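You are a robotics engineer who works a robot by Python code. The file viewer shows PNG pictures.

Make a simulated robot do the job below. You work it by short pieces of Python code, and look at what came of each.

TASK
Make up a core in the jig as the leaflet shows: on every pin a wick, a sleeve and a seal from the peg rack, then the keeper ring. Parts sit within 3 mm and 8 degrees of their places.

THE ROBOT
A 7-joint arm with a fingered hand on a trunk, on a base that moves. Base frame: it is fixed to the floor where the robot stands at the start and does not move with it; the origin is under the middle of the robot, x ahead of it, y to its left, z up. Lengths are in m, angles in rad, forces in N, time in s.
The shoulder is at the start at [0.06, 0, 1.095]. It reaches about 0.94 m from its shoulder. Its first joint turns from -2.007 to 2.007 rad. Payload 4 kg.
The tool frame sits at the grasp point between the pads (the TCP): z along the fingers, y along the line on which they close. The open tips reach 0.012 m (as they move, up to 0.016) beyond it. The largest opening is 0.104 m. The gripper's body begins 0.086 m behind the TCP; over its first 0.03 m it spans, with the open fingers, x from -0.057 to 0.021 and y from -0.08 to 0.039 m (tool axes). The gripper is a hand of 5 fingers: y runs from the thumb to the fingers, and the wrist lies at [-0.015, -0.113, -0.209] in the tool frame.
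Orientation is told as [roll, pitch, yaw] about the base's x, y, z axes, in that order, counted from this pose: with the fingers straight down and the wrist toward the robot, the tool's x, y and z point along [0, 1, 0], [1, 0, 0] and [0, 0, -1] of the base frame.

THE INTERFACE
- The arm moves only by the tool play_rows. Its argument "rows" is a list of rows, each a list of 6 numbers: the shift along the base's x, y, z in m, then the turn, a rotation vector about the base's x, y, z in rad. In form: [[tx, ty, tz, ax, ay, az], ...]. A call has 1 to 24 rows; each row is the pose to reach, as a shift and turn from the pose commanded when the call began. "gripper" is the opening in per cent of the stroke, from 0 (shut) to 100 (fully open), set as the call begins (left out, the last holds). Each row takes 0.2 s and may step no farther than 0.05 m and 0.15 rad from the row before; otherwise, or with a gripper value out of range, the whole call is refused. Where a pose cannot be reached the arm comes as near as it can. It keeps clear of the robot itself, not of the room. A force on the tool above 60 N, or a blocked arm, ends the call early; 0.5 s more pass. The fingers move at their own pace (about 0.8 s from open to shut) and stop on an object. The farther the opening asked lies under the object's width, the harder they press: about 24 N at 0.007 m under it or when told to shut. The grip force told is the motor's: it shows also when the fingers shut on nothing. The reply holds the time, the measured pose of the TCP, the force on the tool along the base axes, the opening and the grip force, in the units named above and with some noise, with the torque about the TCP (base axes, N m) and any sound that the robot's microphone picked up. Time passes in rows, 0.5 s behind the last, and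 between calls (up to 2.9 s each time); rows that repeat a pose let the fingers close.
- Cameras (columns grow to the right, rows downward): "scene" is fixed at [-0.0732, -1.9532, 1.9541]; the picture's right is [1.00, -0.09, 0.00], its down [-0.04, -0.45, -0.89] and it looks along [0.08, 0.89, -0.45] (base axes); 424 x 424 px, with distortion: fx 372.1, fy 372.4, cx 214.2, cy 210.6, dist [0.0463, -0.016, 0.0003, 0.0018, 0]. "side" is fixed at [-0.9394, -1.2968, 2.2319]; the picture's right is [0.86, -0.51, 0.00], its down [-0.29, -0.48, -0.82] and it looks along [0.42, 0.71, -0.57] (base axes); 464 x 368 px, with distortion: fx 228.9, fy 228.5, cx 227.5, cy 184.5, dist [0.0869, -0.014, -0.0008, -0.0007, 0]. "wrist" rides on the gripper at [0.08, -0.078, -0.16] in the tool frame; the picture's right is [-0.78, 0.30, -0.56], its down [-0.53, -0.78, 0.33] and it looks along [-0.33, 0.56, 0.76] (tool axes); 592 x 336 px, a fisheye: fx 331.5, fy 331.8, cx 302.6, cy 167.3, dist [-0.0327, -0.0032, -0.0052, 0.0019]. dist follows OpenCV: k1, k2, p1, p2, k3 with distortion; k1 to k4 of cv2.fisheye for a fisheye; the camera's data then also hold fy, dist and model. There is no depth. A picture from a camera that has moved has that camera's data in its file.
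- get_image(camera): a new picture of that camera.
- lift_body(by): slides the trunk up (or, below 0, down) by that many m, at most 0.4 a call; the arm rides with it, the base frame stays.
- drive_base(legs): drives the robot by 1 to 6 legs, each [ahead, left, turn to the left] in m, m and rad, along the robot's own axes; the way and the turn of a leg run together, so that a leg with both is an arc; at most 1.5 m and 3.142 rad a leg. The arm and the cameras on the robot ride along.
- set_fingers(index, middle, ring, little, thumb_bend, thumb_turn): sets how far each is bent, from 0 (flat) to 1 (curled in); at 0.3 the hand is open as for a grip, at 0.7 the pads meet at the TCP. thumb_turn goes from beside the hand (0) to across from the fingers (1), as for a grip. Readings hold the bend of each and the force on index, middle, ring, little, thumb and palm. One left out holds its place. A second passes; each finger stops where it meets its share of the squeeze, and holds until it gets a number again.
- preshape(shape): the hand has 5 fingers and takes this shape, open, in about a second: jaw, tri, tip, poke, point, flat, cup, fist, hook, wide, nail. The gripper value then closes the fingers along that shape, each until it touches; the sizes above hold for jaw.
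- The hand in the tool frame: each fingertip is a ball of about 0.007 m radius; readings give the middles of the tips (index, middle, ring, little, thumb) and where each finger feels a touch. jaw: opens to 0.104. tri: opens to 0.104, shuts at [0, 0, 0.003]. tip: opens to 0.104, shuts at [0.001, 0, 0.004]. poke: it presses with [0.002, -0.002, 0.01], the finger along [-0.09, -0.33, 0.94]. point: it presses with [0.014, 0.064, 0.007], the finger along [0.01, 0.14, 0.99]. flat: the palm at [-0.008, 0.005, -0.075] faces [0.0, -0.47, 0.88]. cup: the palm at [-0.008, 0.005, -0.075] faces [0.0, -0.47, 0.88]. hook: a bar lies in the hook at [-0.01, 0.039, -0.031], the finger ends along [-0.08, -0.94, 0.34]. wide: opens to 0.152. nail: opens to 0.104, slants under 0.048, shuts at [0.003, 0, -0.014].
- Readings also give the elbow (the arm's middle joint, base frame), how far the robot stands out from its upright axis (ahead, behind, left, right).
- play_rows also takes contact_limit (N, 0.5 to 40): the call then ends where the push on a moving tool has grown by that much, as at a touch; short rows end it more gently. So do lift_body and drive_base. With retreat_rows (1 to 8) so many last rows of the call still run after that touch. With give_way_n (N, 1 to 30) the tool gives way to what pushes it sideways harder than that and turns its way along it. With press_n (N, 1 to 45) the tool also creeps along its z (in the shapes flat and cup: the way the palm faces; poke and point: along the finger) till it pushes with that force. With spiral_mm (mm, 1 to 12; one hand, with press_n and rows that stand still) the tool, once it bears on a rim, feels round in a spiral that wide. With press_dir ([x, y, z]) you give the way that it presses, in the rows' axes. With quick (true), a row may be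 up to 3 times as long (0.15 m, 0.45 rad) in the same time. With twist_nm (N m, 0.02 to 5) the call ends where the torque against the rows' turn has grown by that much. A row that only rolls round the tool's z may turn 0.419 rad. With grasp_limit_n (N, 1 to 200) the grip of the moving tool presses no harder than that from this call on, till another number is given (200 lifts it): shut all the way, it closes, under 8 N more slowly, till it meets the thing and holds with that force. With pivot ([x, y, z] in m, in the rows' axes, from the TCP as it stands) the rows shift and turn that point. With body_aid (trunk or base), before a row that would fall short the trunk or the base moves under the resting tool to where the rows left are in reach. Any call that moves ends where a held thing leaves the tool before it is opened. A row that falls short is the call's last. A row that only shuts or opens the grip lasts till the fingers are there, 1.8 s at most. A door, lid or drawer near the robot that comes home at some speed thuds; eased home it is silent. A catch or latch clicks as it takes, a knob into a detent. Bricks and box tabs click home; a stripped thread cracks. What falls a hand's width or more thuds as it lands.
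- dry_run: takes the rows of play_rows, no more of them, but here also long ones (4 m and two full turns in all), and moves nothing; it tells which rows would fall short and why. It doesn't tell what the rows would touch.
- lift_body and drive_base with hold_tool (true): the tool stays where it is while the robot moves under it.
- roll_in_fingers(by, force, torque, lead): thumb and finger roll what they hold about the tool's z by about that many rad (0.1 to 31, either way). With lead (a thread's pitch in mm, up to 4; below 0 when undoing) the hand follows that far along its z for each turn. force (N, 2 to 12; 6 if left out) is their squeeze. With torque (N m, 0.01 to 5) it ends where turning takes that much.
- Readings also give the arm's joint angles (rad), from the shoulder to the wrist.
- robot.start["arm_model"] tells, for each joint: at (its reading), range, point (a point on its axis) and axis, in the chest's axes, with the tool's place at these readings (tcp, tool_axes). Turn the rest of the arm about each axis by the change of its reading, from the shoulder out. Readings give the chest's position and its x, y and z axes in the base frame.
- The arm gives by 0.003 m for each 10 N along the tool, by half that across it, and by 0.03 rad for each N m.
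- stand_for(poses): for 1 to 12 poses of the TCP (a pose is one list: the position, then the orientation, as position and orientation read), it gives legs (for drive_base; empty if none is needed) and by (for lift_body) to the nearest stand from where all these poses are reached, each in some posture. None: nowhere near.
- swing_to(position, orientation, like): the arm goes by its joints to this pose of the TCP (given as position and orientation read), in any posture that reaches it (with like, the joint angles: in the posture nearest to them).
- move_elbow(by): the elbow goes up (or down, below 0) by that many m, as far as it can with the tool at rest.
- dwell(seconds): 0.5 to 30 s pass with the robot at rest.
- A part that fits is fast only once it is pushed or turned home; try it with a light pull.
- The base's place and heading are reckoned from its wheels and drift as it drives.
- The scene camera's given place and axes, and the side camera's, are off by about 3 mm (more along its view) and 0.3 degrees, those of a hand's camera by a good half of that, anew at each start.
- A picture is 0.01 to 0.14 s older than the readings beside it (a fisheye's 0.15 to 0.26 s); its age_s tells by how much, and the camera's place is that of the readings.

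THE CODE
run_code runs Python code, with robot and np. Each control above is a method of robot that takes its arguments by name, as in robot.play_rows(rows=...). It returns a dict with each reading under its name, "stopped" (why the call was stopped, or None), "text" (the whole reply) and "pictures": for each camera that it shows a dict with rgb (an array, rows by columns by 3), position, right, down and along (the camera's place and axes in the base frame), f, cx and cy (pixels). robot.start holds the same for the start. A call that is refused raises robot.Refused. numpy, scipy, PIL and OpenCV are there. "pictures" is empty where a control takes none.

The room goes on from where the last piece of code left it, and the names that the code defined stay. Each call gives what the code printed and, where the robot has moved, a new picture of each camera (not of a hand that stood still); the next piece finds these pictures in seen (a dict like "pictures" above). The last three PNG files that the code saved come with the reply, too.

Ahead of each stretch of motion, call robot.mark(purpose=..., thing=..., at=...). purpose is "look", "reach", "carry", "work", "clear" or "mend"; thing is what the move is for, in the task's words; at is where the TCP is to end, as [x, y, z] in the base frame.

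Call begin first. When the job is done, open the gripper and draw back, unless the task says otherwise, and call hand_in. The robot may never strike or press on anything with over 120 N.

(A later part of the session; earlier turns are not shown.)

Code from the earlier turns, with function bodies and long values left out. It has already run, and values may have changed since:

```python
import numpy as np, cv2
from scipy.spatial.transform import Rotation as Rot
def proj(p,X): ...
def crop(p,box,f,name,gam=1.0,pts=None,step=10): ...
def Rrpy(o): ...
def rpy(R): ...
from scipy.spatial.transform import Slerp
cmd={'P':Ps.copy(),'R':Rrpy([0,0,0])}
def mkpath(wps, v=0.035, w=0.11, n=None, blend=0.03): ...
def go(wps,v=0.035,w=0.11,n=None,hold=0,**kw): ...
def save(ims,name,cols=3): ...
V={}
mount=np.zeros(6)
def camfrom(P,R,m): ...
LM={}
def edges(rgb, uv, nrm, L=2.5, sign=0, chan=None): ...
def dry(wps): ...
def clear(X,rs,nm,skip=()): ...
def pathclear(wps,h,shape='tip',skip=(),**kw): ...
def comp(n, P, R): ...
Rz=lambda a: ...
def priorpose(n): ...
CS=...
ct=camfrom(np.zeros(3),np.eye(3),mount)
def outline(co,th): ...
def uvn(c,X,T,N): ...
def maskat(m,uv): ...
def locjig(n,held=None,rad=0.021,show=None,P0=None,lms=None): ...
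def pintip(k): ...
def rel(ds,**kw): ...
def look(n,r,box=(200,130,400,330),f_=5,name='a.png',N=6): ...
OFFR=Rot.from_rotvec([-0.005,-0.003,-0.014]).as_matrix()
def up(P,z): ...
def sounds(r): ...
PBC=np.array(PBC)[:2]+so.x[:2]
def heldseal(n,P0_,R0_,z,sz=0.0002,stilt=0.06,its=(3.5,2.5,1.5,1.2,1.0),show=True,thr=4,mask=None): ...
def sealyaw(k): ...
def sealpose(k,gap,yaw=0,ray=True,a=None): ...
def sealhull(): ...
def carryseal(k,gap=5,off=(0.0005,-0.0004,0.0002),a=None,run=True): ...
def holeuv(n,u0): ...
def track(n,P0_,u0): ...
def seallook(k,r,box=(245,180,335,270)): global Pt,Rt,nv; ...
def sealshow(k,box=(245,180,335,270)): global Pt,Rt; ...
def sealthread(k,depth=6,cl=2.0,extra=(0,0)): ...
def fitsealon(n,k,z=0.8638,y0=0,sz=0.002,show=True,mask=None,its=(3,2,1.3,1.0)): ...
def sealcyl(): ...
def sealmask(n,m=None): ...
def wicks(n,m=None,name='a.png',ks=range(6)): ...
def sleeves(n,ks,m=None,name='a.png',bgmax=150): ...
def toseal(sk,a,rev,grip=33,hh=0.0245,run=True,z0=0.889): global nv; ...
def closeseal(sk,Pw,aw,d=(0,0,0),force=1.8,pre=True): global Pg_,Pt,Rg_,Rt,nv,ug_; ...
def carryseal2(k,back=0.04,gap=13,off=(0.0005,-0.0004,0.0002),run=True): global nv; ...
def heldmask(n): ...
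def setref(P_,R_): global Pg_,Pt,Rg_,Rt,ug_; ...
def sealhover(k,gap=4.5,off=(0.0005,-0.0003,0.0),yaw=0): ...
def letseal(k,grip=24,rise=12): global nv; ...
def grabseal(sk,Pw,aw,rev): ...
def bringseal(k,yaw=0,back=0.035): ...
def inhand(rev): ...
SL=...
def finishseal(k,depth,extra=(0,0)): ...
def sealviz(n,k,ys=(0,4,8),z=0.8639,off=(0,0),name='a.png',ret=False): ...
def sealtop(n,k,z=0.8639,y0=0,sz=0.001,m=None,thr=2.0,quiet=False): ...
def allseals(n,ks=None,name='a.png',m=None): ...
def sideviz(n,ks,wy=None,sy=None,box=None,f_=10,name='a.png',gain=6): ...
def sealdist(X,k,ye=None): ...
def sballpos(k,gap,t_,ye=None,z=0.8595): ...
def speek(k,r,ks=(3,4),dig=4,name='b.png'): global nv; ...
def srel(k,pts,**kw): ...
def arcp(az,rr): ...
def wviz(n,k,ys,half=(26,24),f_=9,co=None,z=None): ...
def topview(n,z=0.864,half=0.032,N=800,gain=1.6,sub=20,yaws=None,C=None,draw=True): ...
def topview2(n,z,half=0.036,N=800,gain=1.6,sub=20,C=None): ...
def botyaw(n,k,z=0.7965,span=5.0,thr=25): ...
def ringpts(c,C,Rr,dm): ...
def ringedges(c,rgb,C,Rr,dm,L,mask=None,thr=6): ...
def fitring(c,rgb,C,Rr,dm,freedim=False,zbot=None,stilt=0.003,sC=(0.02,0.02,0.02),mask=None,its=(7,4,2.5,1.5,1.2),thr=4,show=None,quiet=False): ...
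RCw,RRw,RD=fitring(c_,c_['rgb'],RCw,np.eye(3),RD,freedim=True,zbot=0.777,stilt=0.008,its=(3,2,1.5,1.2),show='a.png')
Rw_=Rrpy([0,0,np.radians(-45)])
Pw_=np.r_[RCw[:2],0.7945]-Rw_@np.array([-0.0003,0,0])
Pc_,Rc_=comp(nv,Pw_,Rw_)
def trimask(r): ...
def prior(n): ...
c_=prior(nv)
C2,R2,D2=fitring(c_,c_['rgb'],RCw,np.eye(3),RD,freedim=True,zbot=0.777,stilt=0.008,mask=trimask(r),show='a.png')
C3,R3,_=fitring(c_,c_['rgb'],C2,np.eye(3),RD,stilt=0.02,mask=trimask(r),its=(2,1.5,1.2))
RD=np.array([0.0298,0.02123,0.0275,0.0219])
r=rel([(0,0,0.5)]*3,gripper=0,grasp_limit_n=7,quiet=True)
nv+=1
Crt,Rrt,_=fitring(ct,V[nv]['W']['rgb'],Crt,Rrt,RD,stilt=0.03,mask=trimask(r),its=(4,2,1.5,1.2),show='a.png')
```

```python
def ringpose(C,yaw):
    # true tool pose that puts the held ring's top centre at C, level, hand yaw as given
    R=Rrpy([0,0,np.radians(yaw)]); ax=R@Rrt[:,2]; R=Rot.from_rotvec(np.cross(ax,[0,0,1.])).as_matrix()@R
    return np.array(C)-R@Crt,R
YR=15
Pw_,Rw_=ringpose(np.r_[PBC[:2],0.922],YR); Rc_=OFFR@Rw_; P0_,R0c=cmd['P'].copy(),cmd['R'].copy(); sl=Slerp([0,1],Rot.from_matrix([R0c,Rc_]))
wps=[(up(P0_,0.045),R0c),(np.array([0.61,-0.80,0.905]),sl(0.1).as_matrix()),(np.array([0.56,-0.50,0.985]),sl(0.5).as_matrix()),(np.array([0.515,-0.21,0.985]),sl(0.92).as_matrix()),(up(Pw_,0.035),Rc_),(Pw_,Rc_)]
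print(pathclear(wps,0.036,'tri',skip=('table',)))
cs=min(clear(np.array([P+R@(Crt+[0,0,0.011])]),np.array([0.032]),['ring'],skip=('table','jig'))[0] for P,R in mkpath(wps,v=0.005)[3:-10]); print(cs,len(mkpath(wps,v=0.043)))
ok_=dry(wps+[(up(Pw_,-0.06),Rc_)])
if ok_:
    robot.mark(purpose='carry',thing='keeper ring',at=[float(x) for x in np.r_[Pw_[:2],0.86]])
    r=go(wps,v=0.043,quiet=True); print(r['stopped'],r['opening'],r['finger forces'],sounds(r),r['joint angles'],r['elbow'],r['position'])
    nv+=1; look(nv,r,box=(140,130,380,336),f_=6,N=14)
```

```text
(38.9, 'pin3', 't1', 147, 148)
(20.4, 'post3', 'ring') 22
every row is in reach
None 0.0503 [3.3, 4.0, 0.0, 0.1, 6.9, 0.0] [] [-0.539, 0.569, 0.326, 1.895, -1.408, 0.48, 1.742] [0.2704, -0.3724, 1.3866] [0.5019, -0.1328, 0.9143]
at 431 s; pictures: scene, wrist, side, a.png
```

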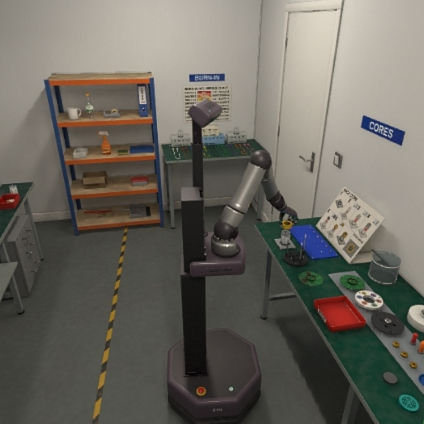

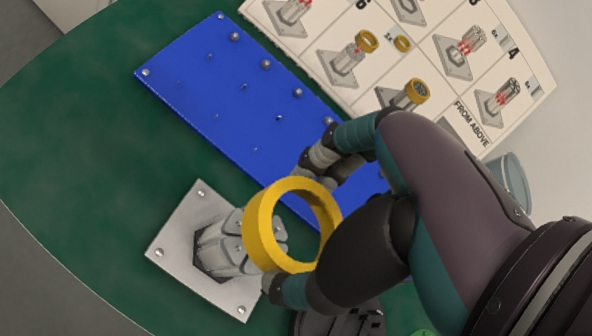

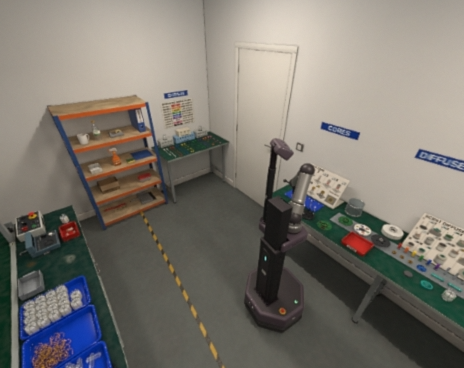

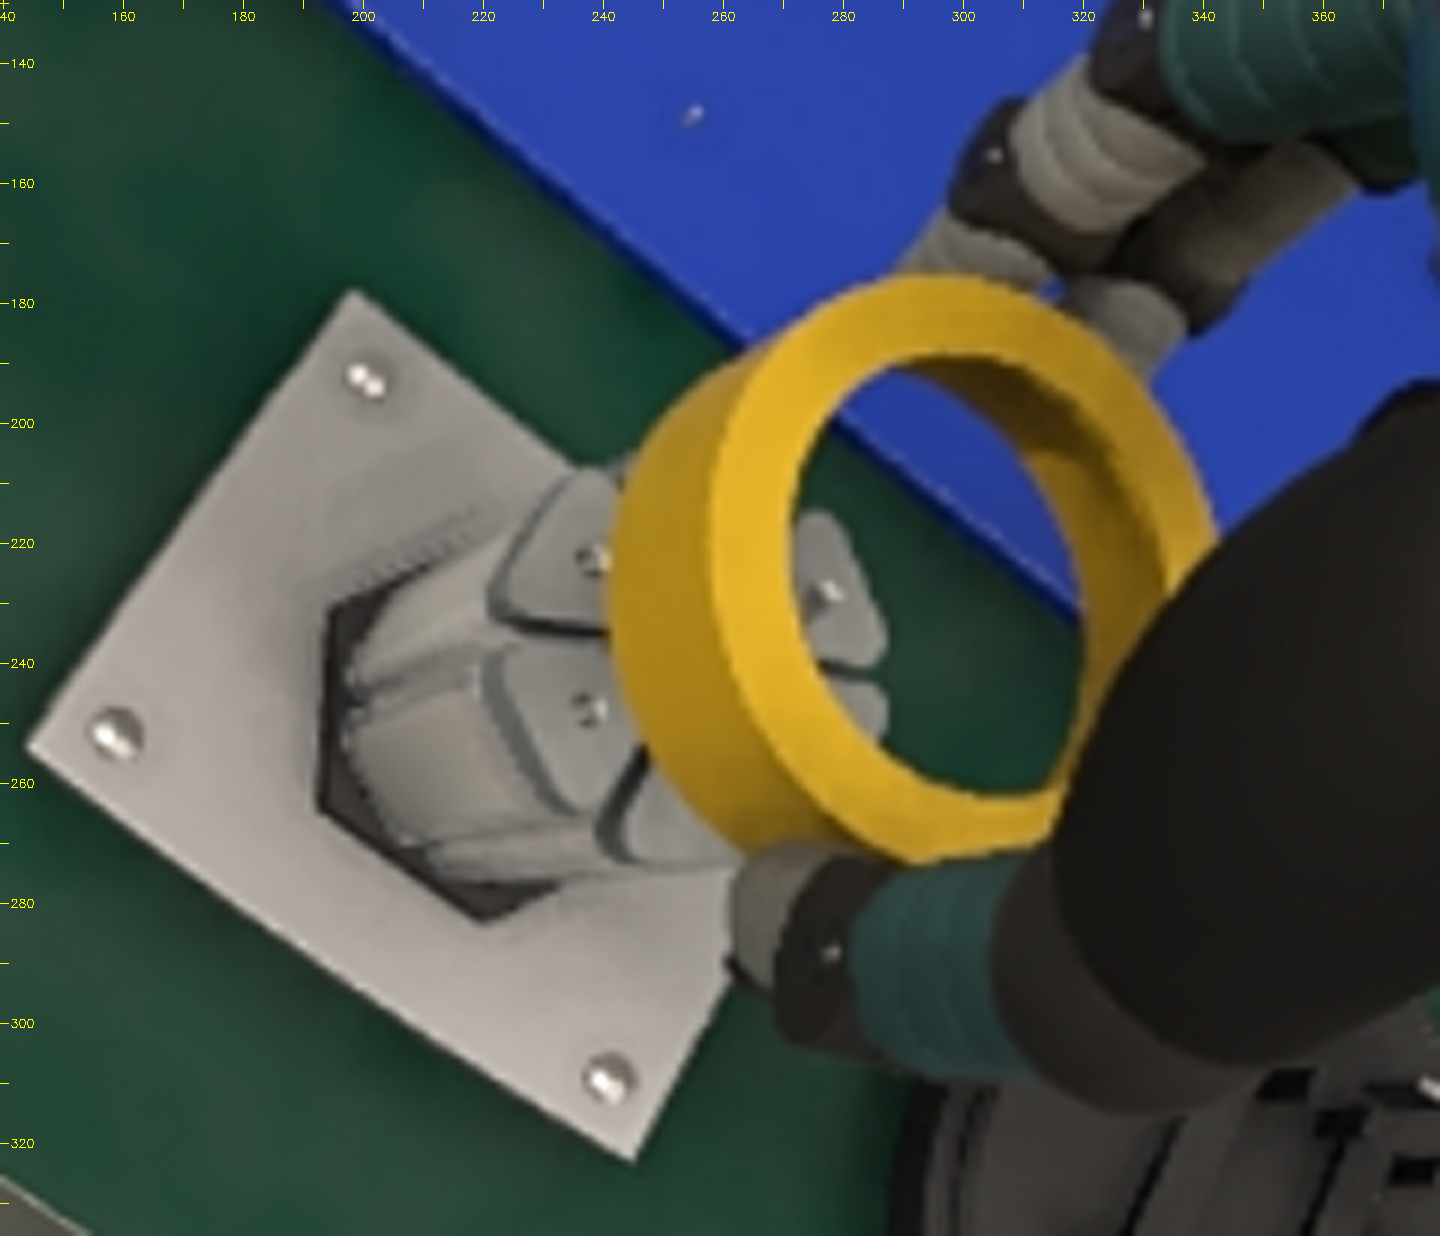

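```python
def ringhull(C=None,Rr=None):
    X=ringpts(ct,Crt if C is None else C,Rrt if Rr is None else Rr,RD+[0.001,0,0,0])[0]; return proj(ct,X)
def trimask2():
    m=trimask(None); cv2.fillPoly(m,[np.array([(256,274),(264,267),(282,267),(294,271),(310,266),(320,280),(256,300)])],1); return m
DRIFT=[np.zeros(3),np.eye(3)]
def locdrift(n,held=True,reps=1,upd=False):
    Pp,Rp=priorpose(n); P0=(Pp+DRIFT[0],DRIFT[1]@Rp)
    for i in range(reps):
        X=locjig(n,held=ringhull() if held else None,rad=0.029,P0=P0); P0=(V[n]['P'],V[n]['R'])
    if upd: DRIFT[0],DRIFT[1]=V[n]['P']-Pp,V[n]['R']@Rp.T
    return X
X=locdrift(nv,reps=4,upd=True); print(DRIFT[0],Rot.from_matrix(DRIFT[1]).as_rotvec())
c=V[nv]['c']; pts=np.vstack([proj(c,X),proj(c,np.array([pintip(k) for k in range(6)])),proj(c,np.array([LM[k] for k in V[nv]['obs']]))])
crop(V[nv]['W']['rgb'],(120,0,360,336),4,'b.png',pts=pts)
Crt2,Rrt2,D_=fitring(ct,V[nv]['W']['rgb'],Crt,Rrt,RD,stilt=0.03,mask=trimask2(),its=(3,2,1.5,1.2),show='a.png')
```

```text
locjig 205 n [ 7 21 21  6  0  0  0  0  0  0] lm 5 med 0.07 d [-0.1 -2.3  0.4 -0.8  0.9 -4.8] est-cmd [-0.1 -2.2 -0.3] [10. -1.  8.]
locjig 205 n [ 7 21 21  6  0  0  0  0  0  0] lm 5 med 0.1 d [-0.   0.1  0.2 -0.2  0.6 -0.3] est-cmd [-0.1 -2.1 -0.1] [10. -0.  7.]
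locjig 205 n [ 7 21 21  6  0  0  0  0  0  0] lm 5 med 0.11 d [ 0.   0.   0.1 -0.2  0.3 -0.1] est-cmd [-0.1 -2.1 -0. ] [10.  0.  7.]
locjig 205 n [ 7 21 21  6  0  0  0  0  0  0] lm 5 med 0.12 d [ 0.   0.   0.1 -0.1  0.2 -0.1] est-cmd [-0.1 -2.1  0. ] [10.  0.  7.]
[-0.0001 -0.0021  0.0008] [-0.0012  0.002  -0.0053]
ring n [66 85 33 24] med 0.21 C [-0.65 -0.3  -5.83] axis [ 0.002  -0.0105 -0.9999] dims [29.8  21.23 27.5  21.9 ] sd [0.07 0.1  0.2  1.57 2.93]
at 431 s; pictures: b.png, a.png
```

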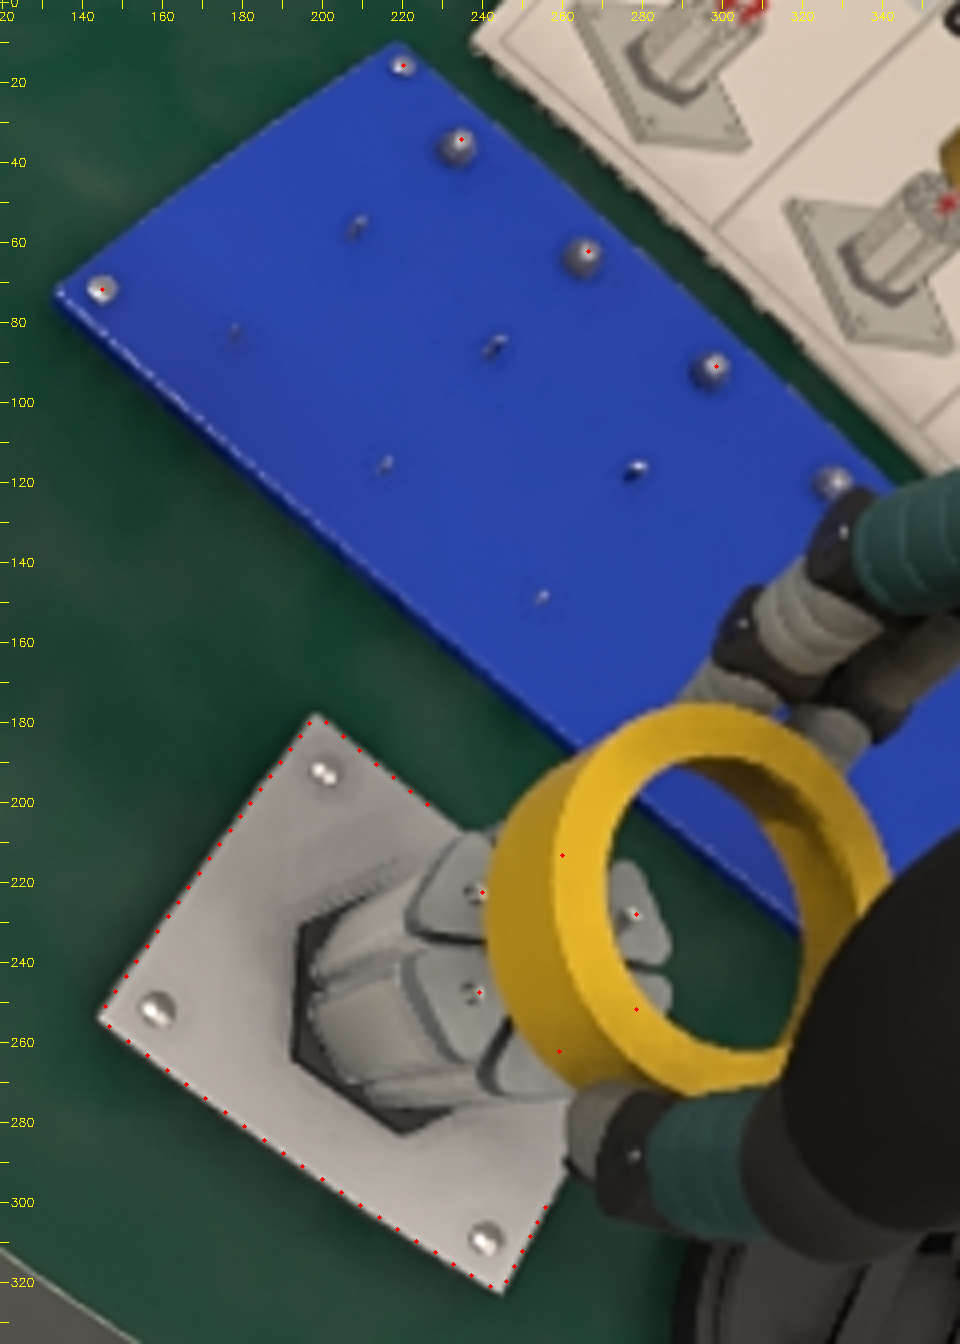

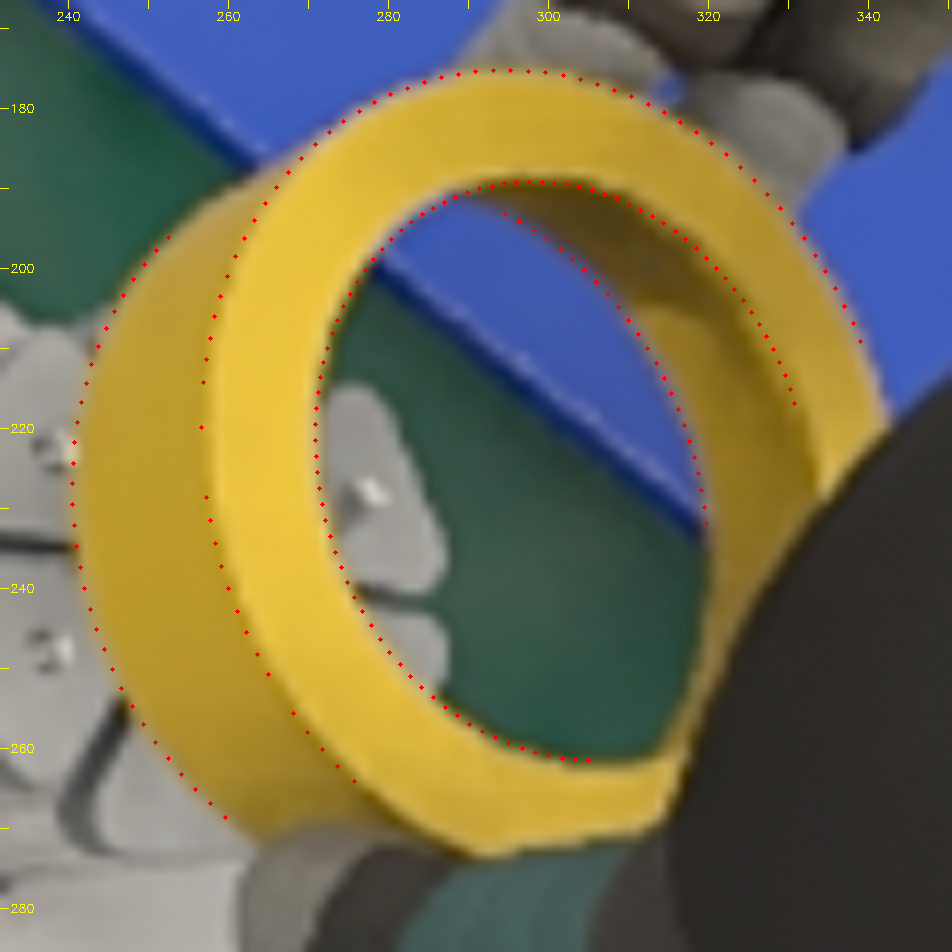

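```python
ringedges0=ringedges
def ringedgesL(c,rgb,C,Rr,dm,L,mask=None,thr=6):
    X,T,N,G,vis=ringpts(c,C,Rr,dm); uv,nn=uvn(c,X,T,N); lu=lambda a:0.299*a[...,0]+0.587*a[...,1]+0.114*a[...,2]
    e,st=edges(rgb,uv,nn,L,0,lu); ok=vis&(st>thr)
    if mask is not None: ok&=(maskat(mask,uv)==0)&(maskat(mask,uv+1.5*nn)==0)
    return e,nn,ok,G,st
ringedges=ringedgesL
c2=V[202]['c']; Ca,Ra,Da=fitring(c2,c2['rgb'],RCw,np.eye(3),RD,freedim=True,zbot=0.777,stilt=0.004,its=(2,1.5,1.2),thr=3)
c2=V[203]['c']; Cb,Rb_,Db=fitring(c2,c2['rgb'],C2,np.eye(3),RD,freedim=True,zbot=0.777,stilt=0.004,mask=trimask(None),its=(2,1.5,1.2),thr=3,show='b.png'); print(np.round(V[203]['R'].T@(Cb-V[203]['P'])*1e3,2))
RD=(Da+Db)/2
for n in (204,205):
    Cx,Rx,_=fitring(ct,V[n]['W']['rgb'],Crt,Rrt,RD,stilt=0.03,mask=trimask2(),its=(2,1.5,1.2),thr=3,show='a.png')
    print(V[n]['r']['fingertips'],V[n]['r']['touch'])
```

```text
ring n [120 120  40  33] med 0.17 C [ 629.7  -882.03  799.39] axis [ 0.0017 -0.0012  1.    ] dims [29.74 21.57 27.64 22.39] sd [0.02 0.12 0.21 2.45 1.97 0.05 0.04 0.09 0.19]
ring n [75 85 38 25] med 0.15 C [ 628.75 -880.55  799.18] axis [ 0.003  -0.0028  1.    ] dims [29.63 21.51 27.73 22.18] sd [0.03 0.13 0.17 2.38 2.08 0.07 0.05 0.09 0.14]
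[-0.11  0.02 -7.25]
ring n [70 82 32 24] med 0.17 C [-0.32 -1.24 -7.81] axis [-0.0043  0.0023 -1.    ] dims [29.69 21.54 27.68 22.28] sd [0.07 0.09 0.19 1.37 2.51]
[[0.0088, 0.0317, 0.0039], [-0.0077, 0.0301, 0.0039], [-0.0256, -0.0073, -0.061], [-0.0358, -0.0065, -0.067], [-0.0002, -0.0369, 0.0035]] [[0.0068, 0.0259, 0.0041], [-0.0069, 0.0256, 0.004], None, None, [-0.0005, -0.0308, 0.0031]]
ring n [70 84 29 24] med 0.19 C [-0.3  -0.7  -7.13] axis [-0.0083  0.0003 -1.    ] dims [29.69 21.54 27.68 22.28] sd [0.07 0.1  0.2  1.51 2.64]
[[0.0082, 0.0307, 0.0045], [-0.0077, 0.0301, 0.0039], [-0.0248, -0.0051, -0.0651], [-0.0368, -0.0062, -0.0714], [0.0004, -0.0368, 0.0032]] [[0.0071, 0.0261, 0.0038], [-0.0068, 0.0261, 0.0035], None, None, [0.0, -0.0316, 0.0025]]
at 431 s; pictures: b.png, a.png
```

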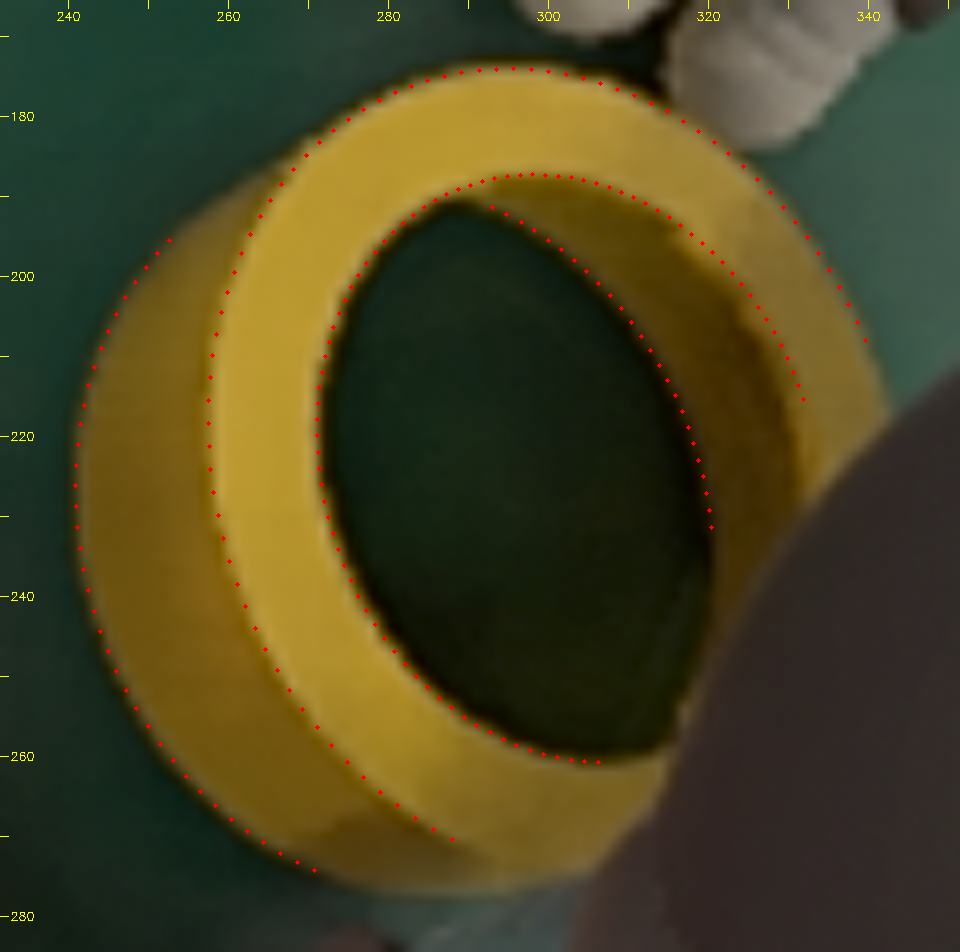

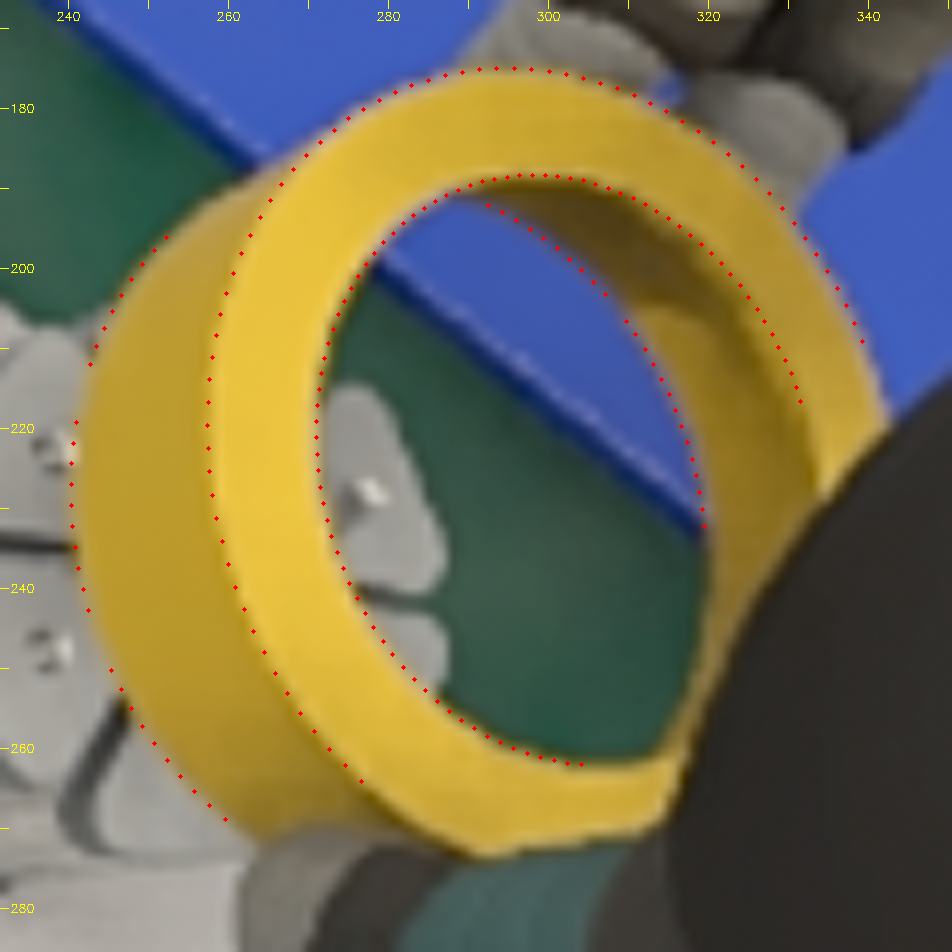

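```python
Crt=np.array([-0.00015,-0.0011,-0.0077]); axr=np.array([-0.006,0.001,-1]); axr/=np.linalg.norm(axr); x_=np.cross([0,1.,0],axr); x_/=np.linalg.norm(x_); Rrt=np.c_[x_,np.cross(axr,x_),axr]
Crt0,Rrt0=Crt.copy(),Rrt.copy()
CC=np.mean([pintip(k) for k in range(6)],0); print(CC,PBC)
def ringstat(n,show='a.png'):
    Cx,Rx,_=fitring(ct,V[n]['W']['rgb'],Crt0,Rrt0,RD,stilt=0.01,sC=(0.005,0.005,0.0003),mask=trimask2(),its=(2.5,1.5,1.2),thr=3,quiet=True)
    top=V[n]['P']+V[n]['R']@Cx; ax=V[n]['R']@Rx[:,2]; bot=top-RD[3]*ax
    print('in tool',np.round(Cx*1e3,2),np.round(Rx[:2,2],3),'| top z %.4f'%top[2],'bottom-core',np.round((bot-np.r_[CC[:2],0.864])*1e3,2),'top off',np.round((top-CC)[:2]*1e3,2),'tilt',np.round(ax[:2],4))
    c=V[n]['c']; rgb=V[n]['W']['rgb']; X,_,_,G,vis=ringpts(ct,Cx,Rx,RD)
    ps=np.vstack([proj(c,outline(CS*0.985,np.radians(np.arange(0,360,12.)))[0]@Rz(np.radians(sealyaw(k)+SL[k][1])).T+np.r_[pintip(k)[:2],0.864]) for k in range(6)]+[proj(c,np.array([pintip(k)-[0,0,0.001] for k in range(6)]))])
    box=(225,165,350,290); im=np.clip(255*(rgb/255.)**0.8,0,255).astype(np.uint8); b_=crop(im,box,7,None,pts=ps)
    for u,v in proj(ct,X[vis]): cv2.circle(b_,(int(round((u-box[0]+.5)*7-.5)),int(round((v-box[1]+.5)*7-.5))),1,(0,0,255),-1)
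    if show: save([crop(im,box,7,None),b_],show,cols=2)
    return bot-np.r_[CC[:2],0.864],ax,top
Pw_,Rw_=ringpose(np.r_[CC[:2],0.864+RD[3]+0.0035],YR); Pc_,Rc_=comp(nv,Pw_,Rw_)
r=go([(up(Pc_,0.012),Rc_),(Pc_,Rc_)],v=0.009,hold=2,quiet=True); print(r['stopped'],r['finger forces'],r.get('mean force'))
nv+=1; look(nv,r,name=None,N=12); locdrift(nv); e=ringstat(nv)
```

```text
[ 0.5006 -0.1339  0.869 ] [ 0.5006 -0.1339]
None [3.3, 4.0, 0.0, 0.0, 6.7, 0.1] [-0.54, 0.02, -0.21]
locjig 206 n [ 8 21 21  3  0  0  0  0  0  0] lm 4 med 0.11 d [ 1.1 -1.1  0.3  0.  -1.3  0.5] est-cmd [ 0.7 -3.1  0.5] [ 3. -3. 10.]
in tool [-0.17 -0.9  -7.58] [-0.004  0.007] | top z 0.8901 bottom-core [ 0.91 -1.11  3.81] top off [ 0.95 -0.88] tilt [0.002  0.0102]
at 432 s; pictures: scene, wrist, side, a.png
```

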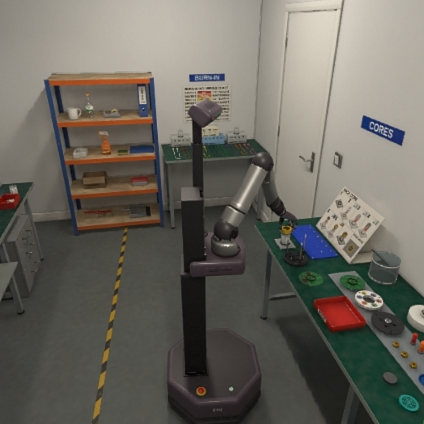

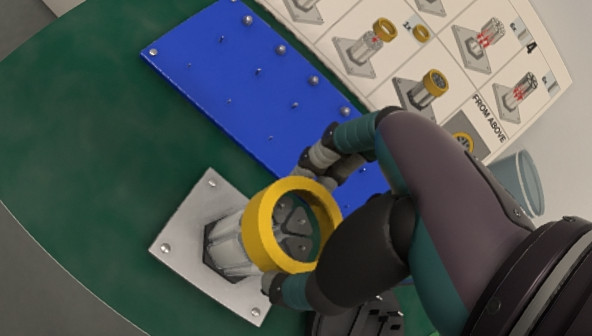

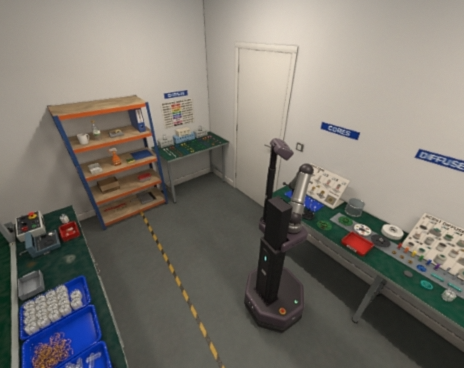

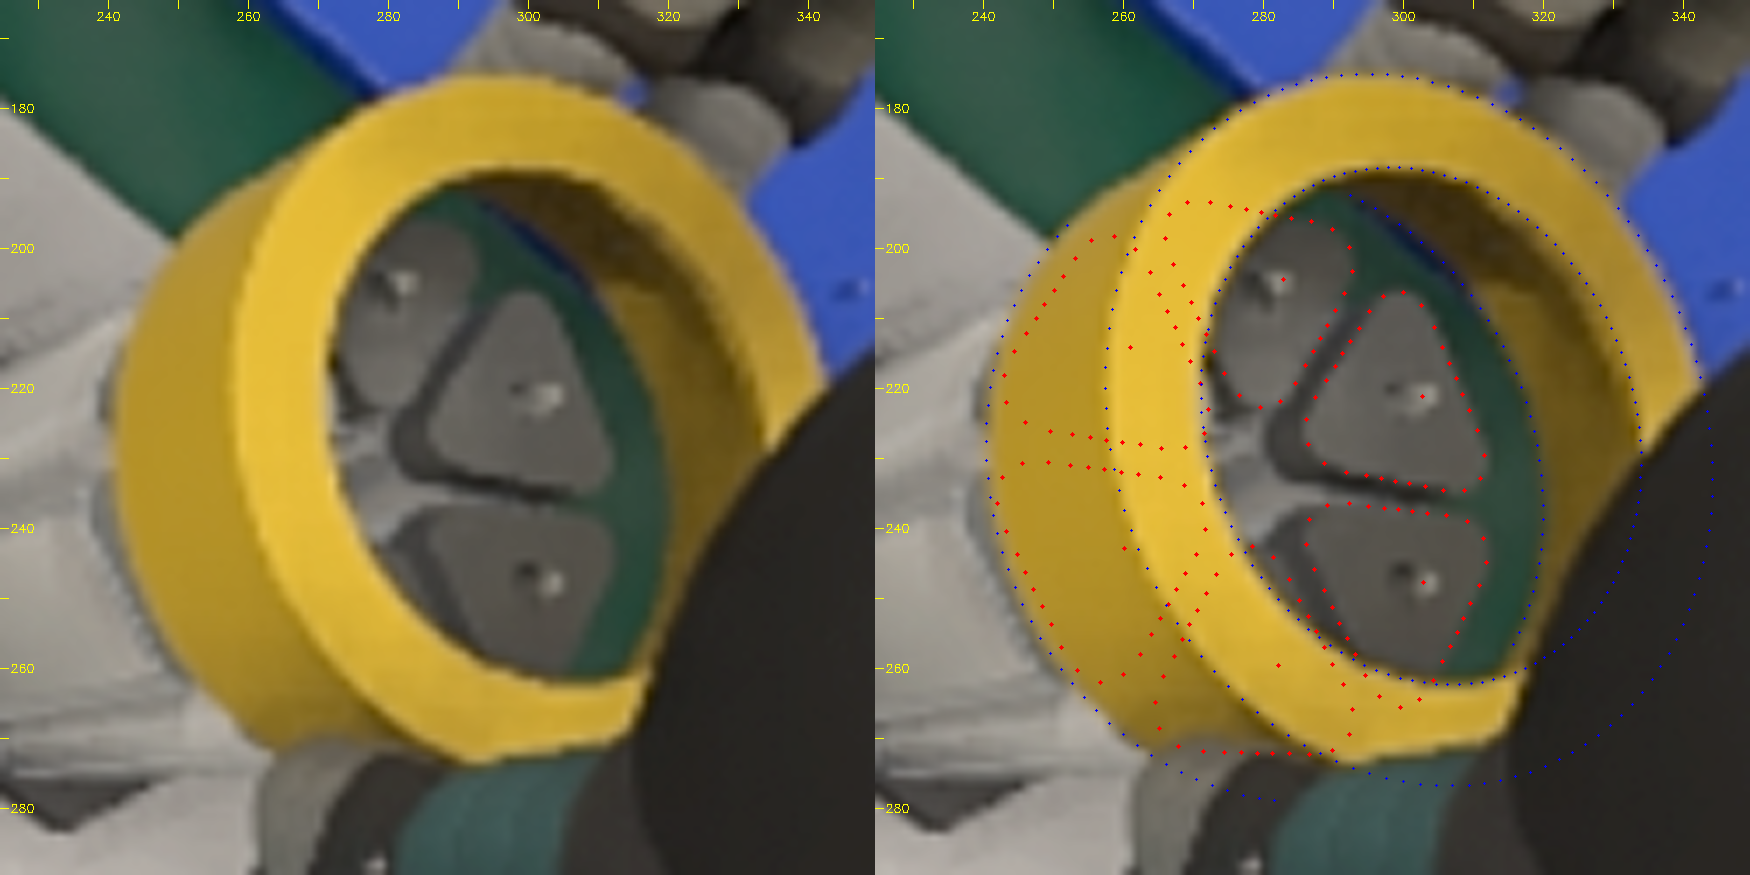

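```python
b=e[0]*1e3; dx,dy=-b[0],-b[1]
r=rel([(dx*0.8,dy*0.8,-1.0),(dx,dy,-2.4),(dx,dy,-3.6),(dx,dy,-5.0),(dx,dy,-6.6),(dx,dy,-6.6),(dx,dy,-6.6)],contact_limit=2.0,quiet=True); print(r['stopped'],r['finger forces'],r.get('mean force'),r['ft_force'],r['torque'],sounds(r))
nv+=1; look(nv,r,name=None,N=12); locdrift(nv); e=ringstat(nv)
```

```text
None [3.3, 4.0, 0.0, 0.1, 6.7, 0.1] [0.45, -0.26, -0.22] [-1.0, 0.4, -0.4] [0.01, -0.02, 0.01] []
locjig 207 n [ 7 21 21  3  0  0  0  0  0  0] lm 4 med 0.12 d [ 0.4 -1.4  0.7  0.3 -0.9  0.8] est-cmd [ 1.3 -3.3  0.2] [ 4. -2.  9.]
in tool [-0.23 -0.78 -7.31] [-0.009  0.005] | top z 0.8829 bottom-core [ 0.74 -0.12 -3.35] top off [ 0.79 -0.04] tilt [0.0024 0.0036]
at 434 s; pictures: scene, wrist, side, a.png
```

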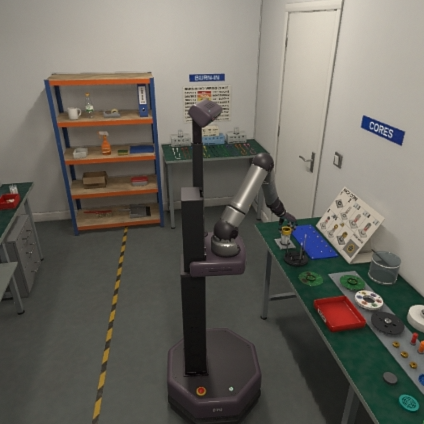

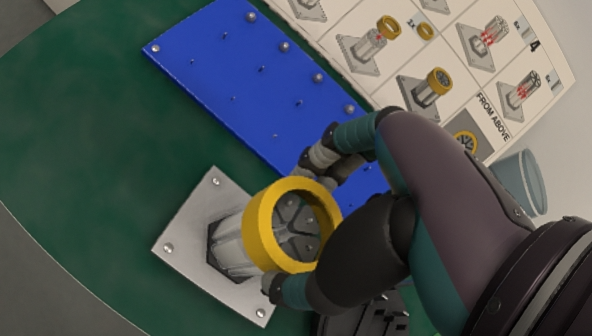

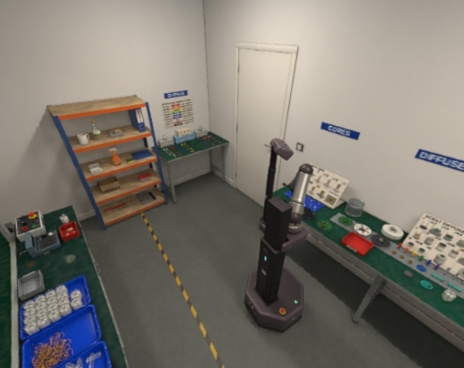

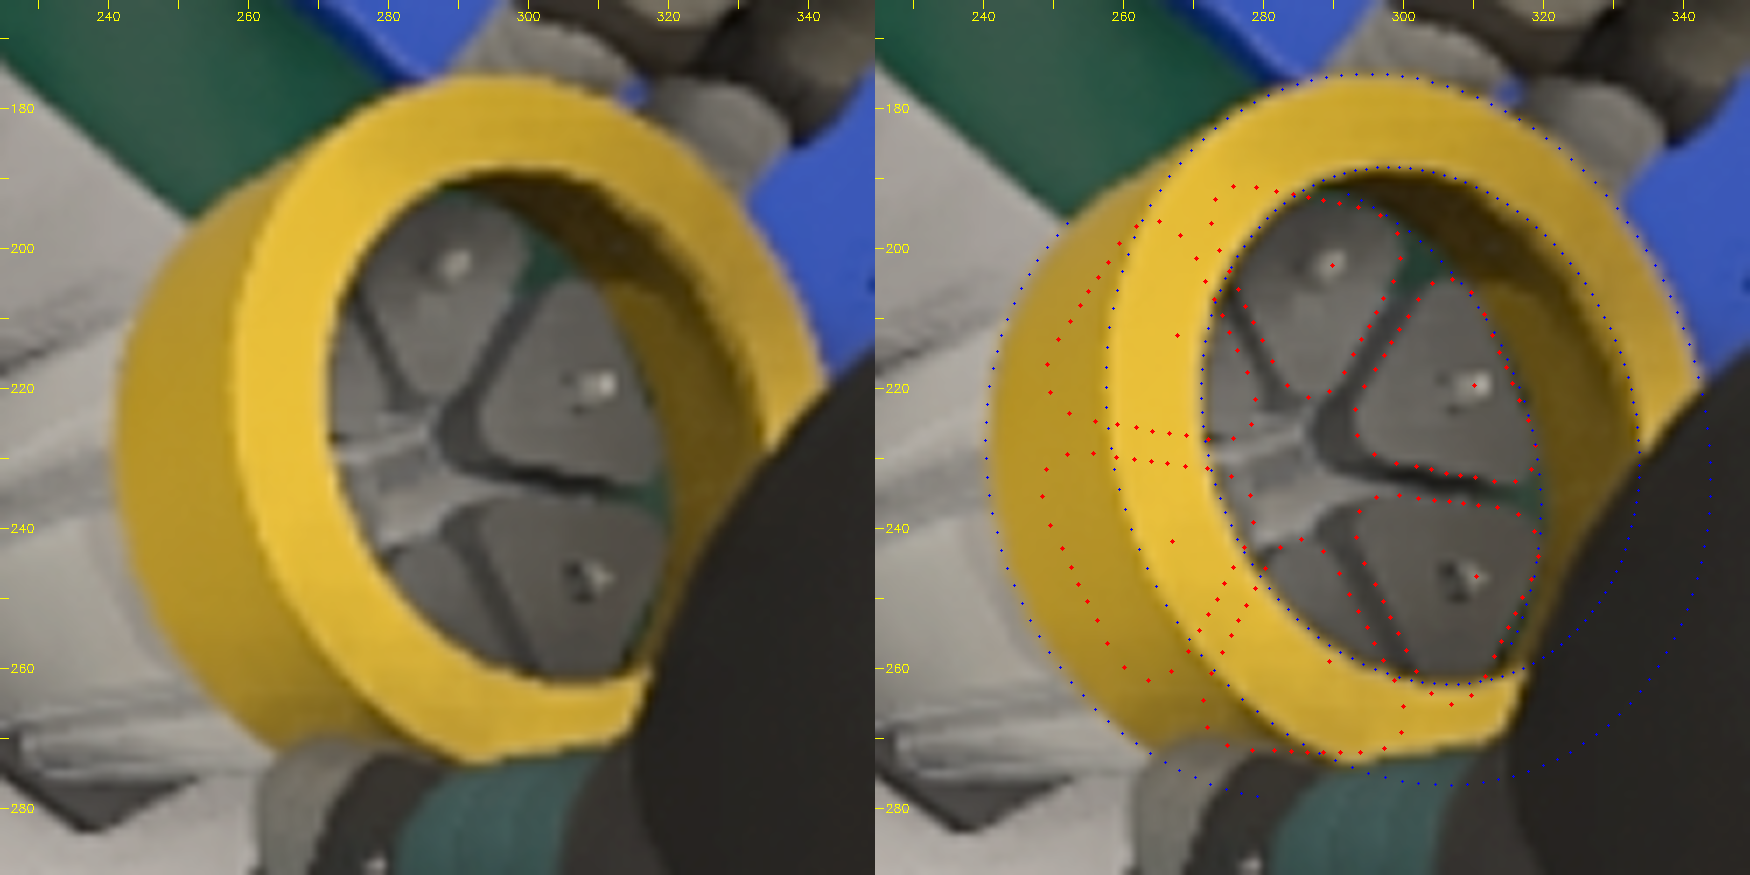

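```python
dx,dy=-0.4,0.0
r=rel([(dx,dy,-z) for z in (3,6.5,10,12.5,14.3,15.5,16.5,17.5,18.5,19.3)]+[(dx,dy,-19.3)],contact_limit=2.5,quiet=True); print(r['stopped'],r['finger forces'],r.get('mean force'),r['ft_force'],r['torque'],sounds(r))
nv+=1; look(nv,r,name=None,N=12); locdrift(nv); e=ringstat(nv)
```

```text
stopped in row 11: the force on the tool changed by as much as was asked; the commanded pose now lies on the row's line, as far along as the tool got [3.4, 4.2, 0.0, 0.1, 7.0, 0.1] None [0.5, -0.3, 0.3] [0.02, 0.02, 0.04] []
locjig 208 n [ 7 21 21  2  0  0  0  0  0  0] lm 4 med 0.09 d [ 0.7 -1.  -0.2  0.3 -0.5  0.2] est-cmd [-0.1 -2.7  0.9] [ 5. -2. 10.]
in tool [-0.4  -0.74 -7.64] [-0.01   0.005] | top z 0.8664 bottom-core [  0.48  -0.45 -19.85] top off [ 0.53 -0.38] tilt [0.0021 0.0031]
at 436 s; pictures: scene, wrist, side, a.png
```

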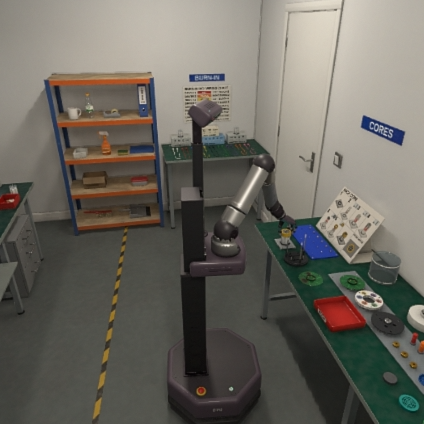

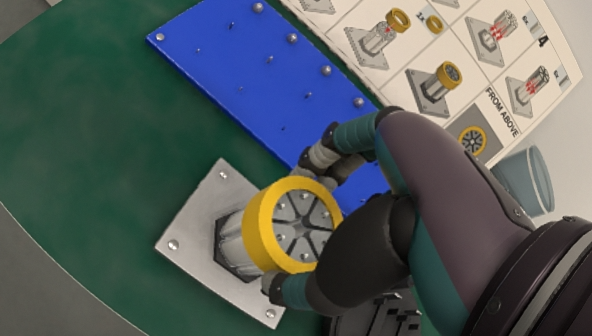

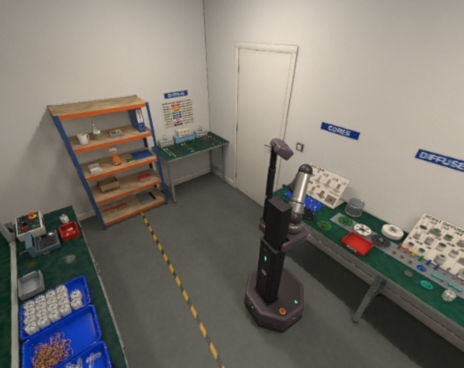

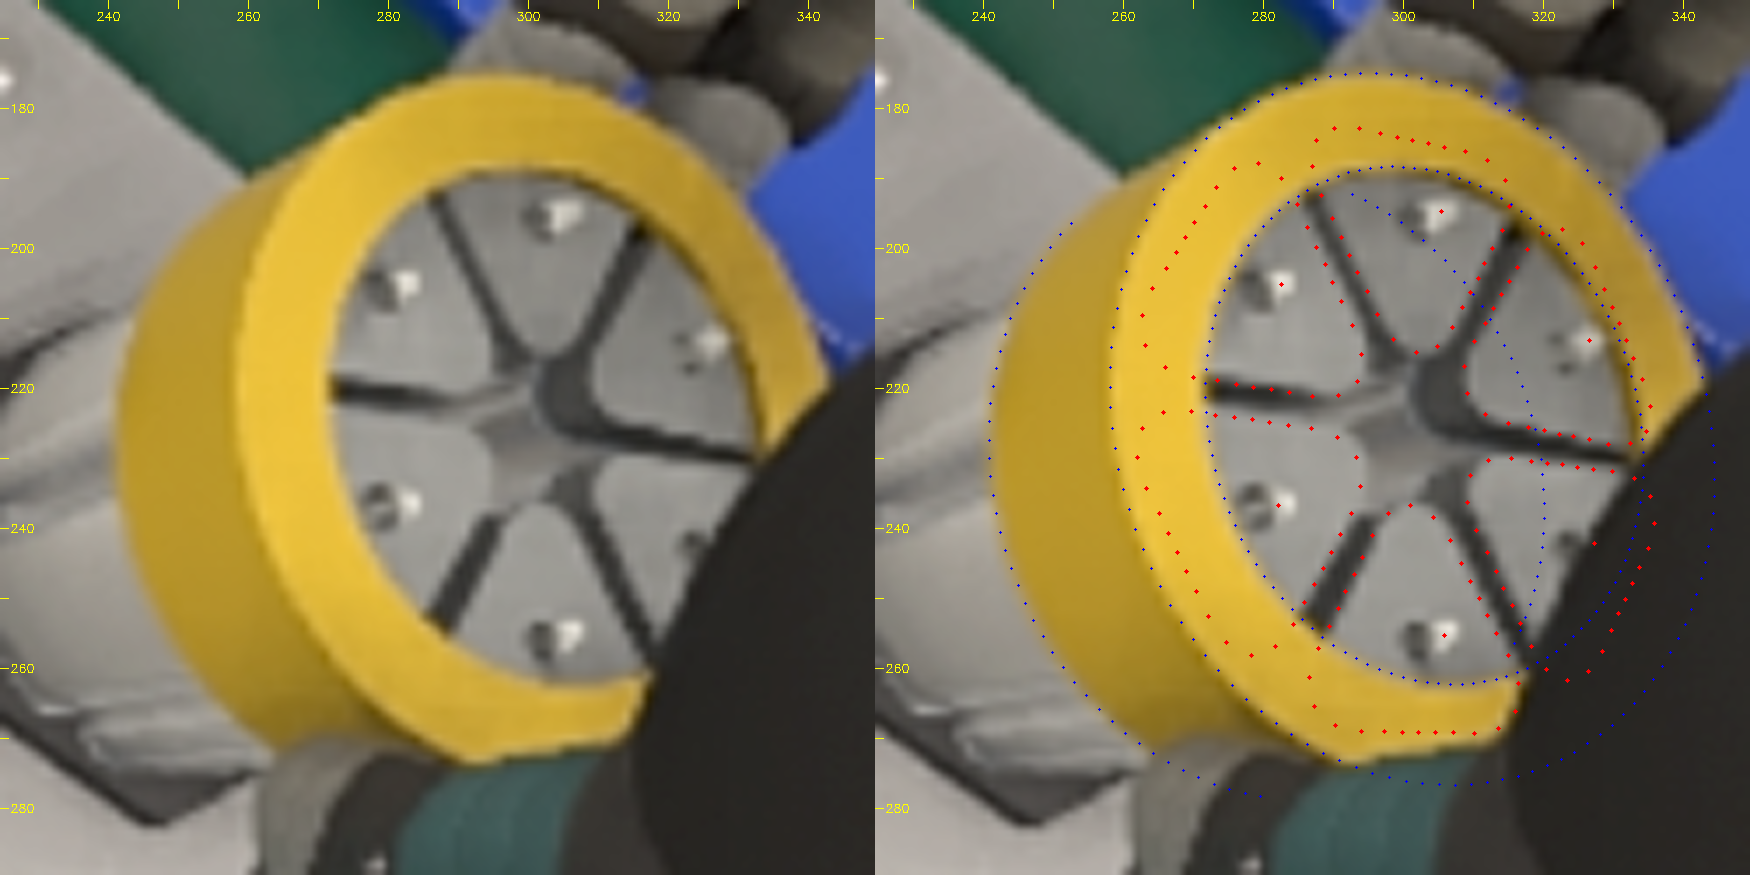

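```python
robot.mark(purpose='work',thing='keeper ring',at=[float(x) for x in cmd['P']-[0,0,0.001]])
z0=V[nv]['r']['position'][2]
r=rel([(0,0,0)]*6,press_n=6,quiet=True); print(r['text'][:700]); print(sounds(r),(r['position'][2]-z0)*1e3)
nv+=1; look(nv,r,name=None,N=12); locdrift(nv); e=ringstat(nv)
```

```text
time_s: 438.1
position: [0.5022, -0.1317, 0.858]
orientation: [-0.01, -0.007, 0.267]
ft_force: [-0.4, -0.7, 5.5]
mean force: [0.07, -0.33, 4.88]
torque: [0.01, -0.02, -0.01]
opening: 0.0504
finger_force: 6.6
shape: tri
bend: [0.51, 0.52, 1.0, 1.0, 0.5, 1.0]
finger forces: [3.3, 4.5, 0.1, 0.0, 7.3, 0.1]
fingertips: [[0.0082, 0.0307, 0.0045], [-0.0086, 0.0297, 0.0038], [-0.0248, -0.0051, -0.0651], [-0.0368, -0.0062, -0.0714], [0.0004, -0.0368, 0.0032]]
touch: [[0.0076, 0.0261, 0.0045], [-0.0077, 0.0253, 0.0034], -, -, [-0.0004, -0.0314, 0.0032]]
joint angles: [-0.607, 0.705, 0.25, 1.883, -1.667, 0.456, 2.014]
elbow: [0.2977, -0.3429, 1.3576]
joints allow a turn about the tool's z of: [2.793, -
[] 0.09999999999998899
locjig 209 n [ 7 21 21  2  0  0  0  0  0  0] lm 4 med 0.07 d [ 0.6 -0.1  0.5  0.2 -0.5  0.5] est-cmd [-0.3 -1.8 -0. ] [ 6. -4.  9.]
in tool [-0.59 -0.64 -8.05] [-0.01   0.002] | top z 0.8660 bottom-core [  0.8   -0.3  -20.26] top off [ 0.75 -0.28] tilt [-0.0023  0.0009]
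at 438 s; pictures: scene, wrist, side, a.png
```

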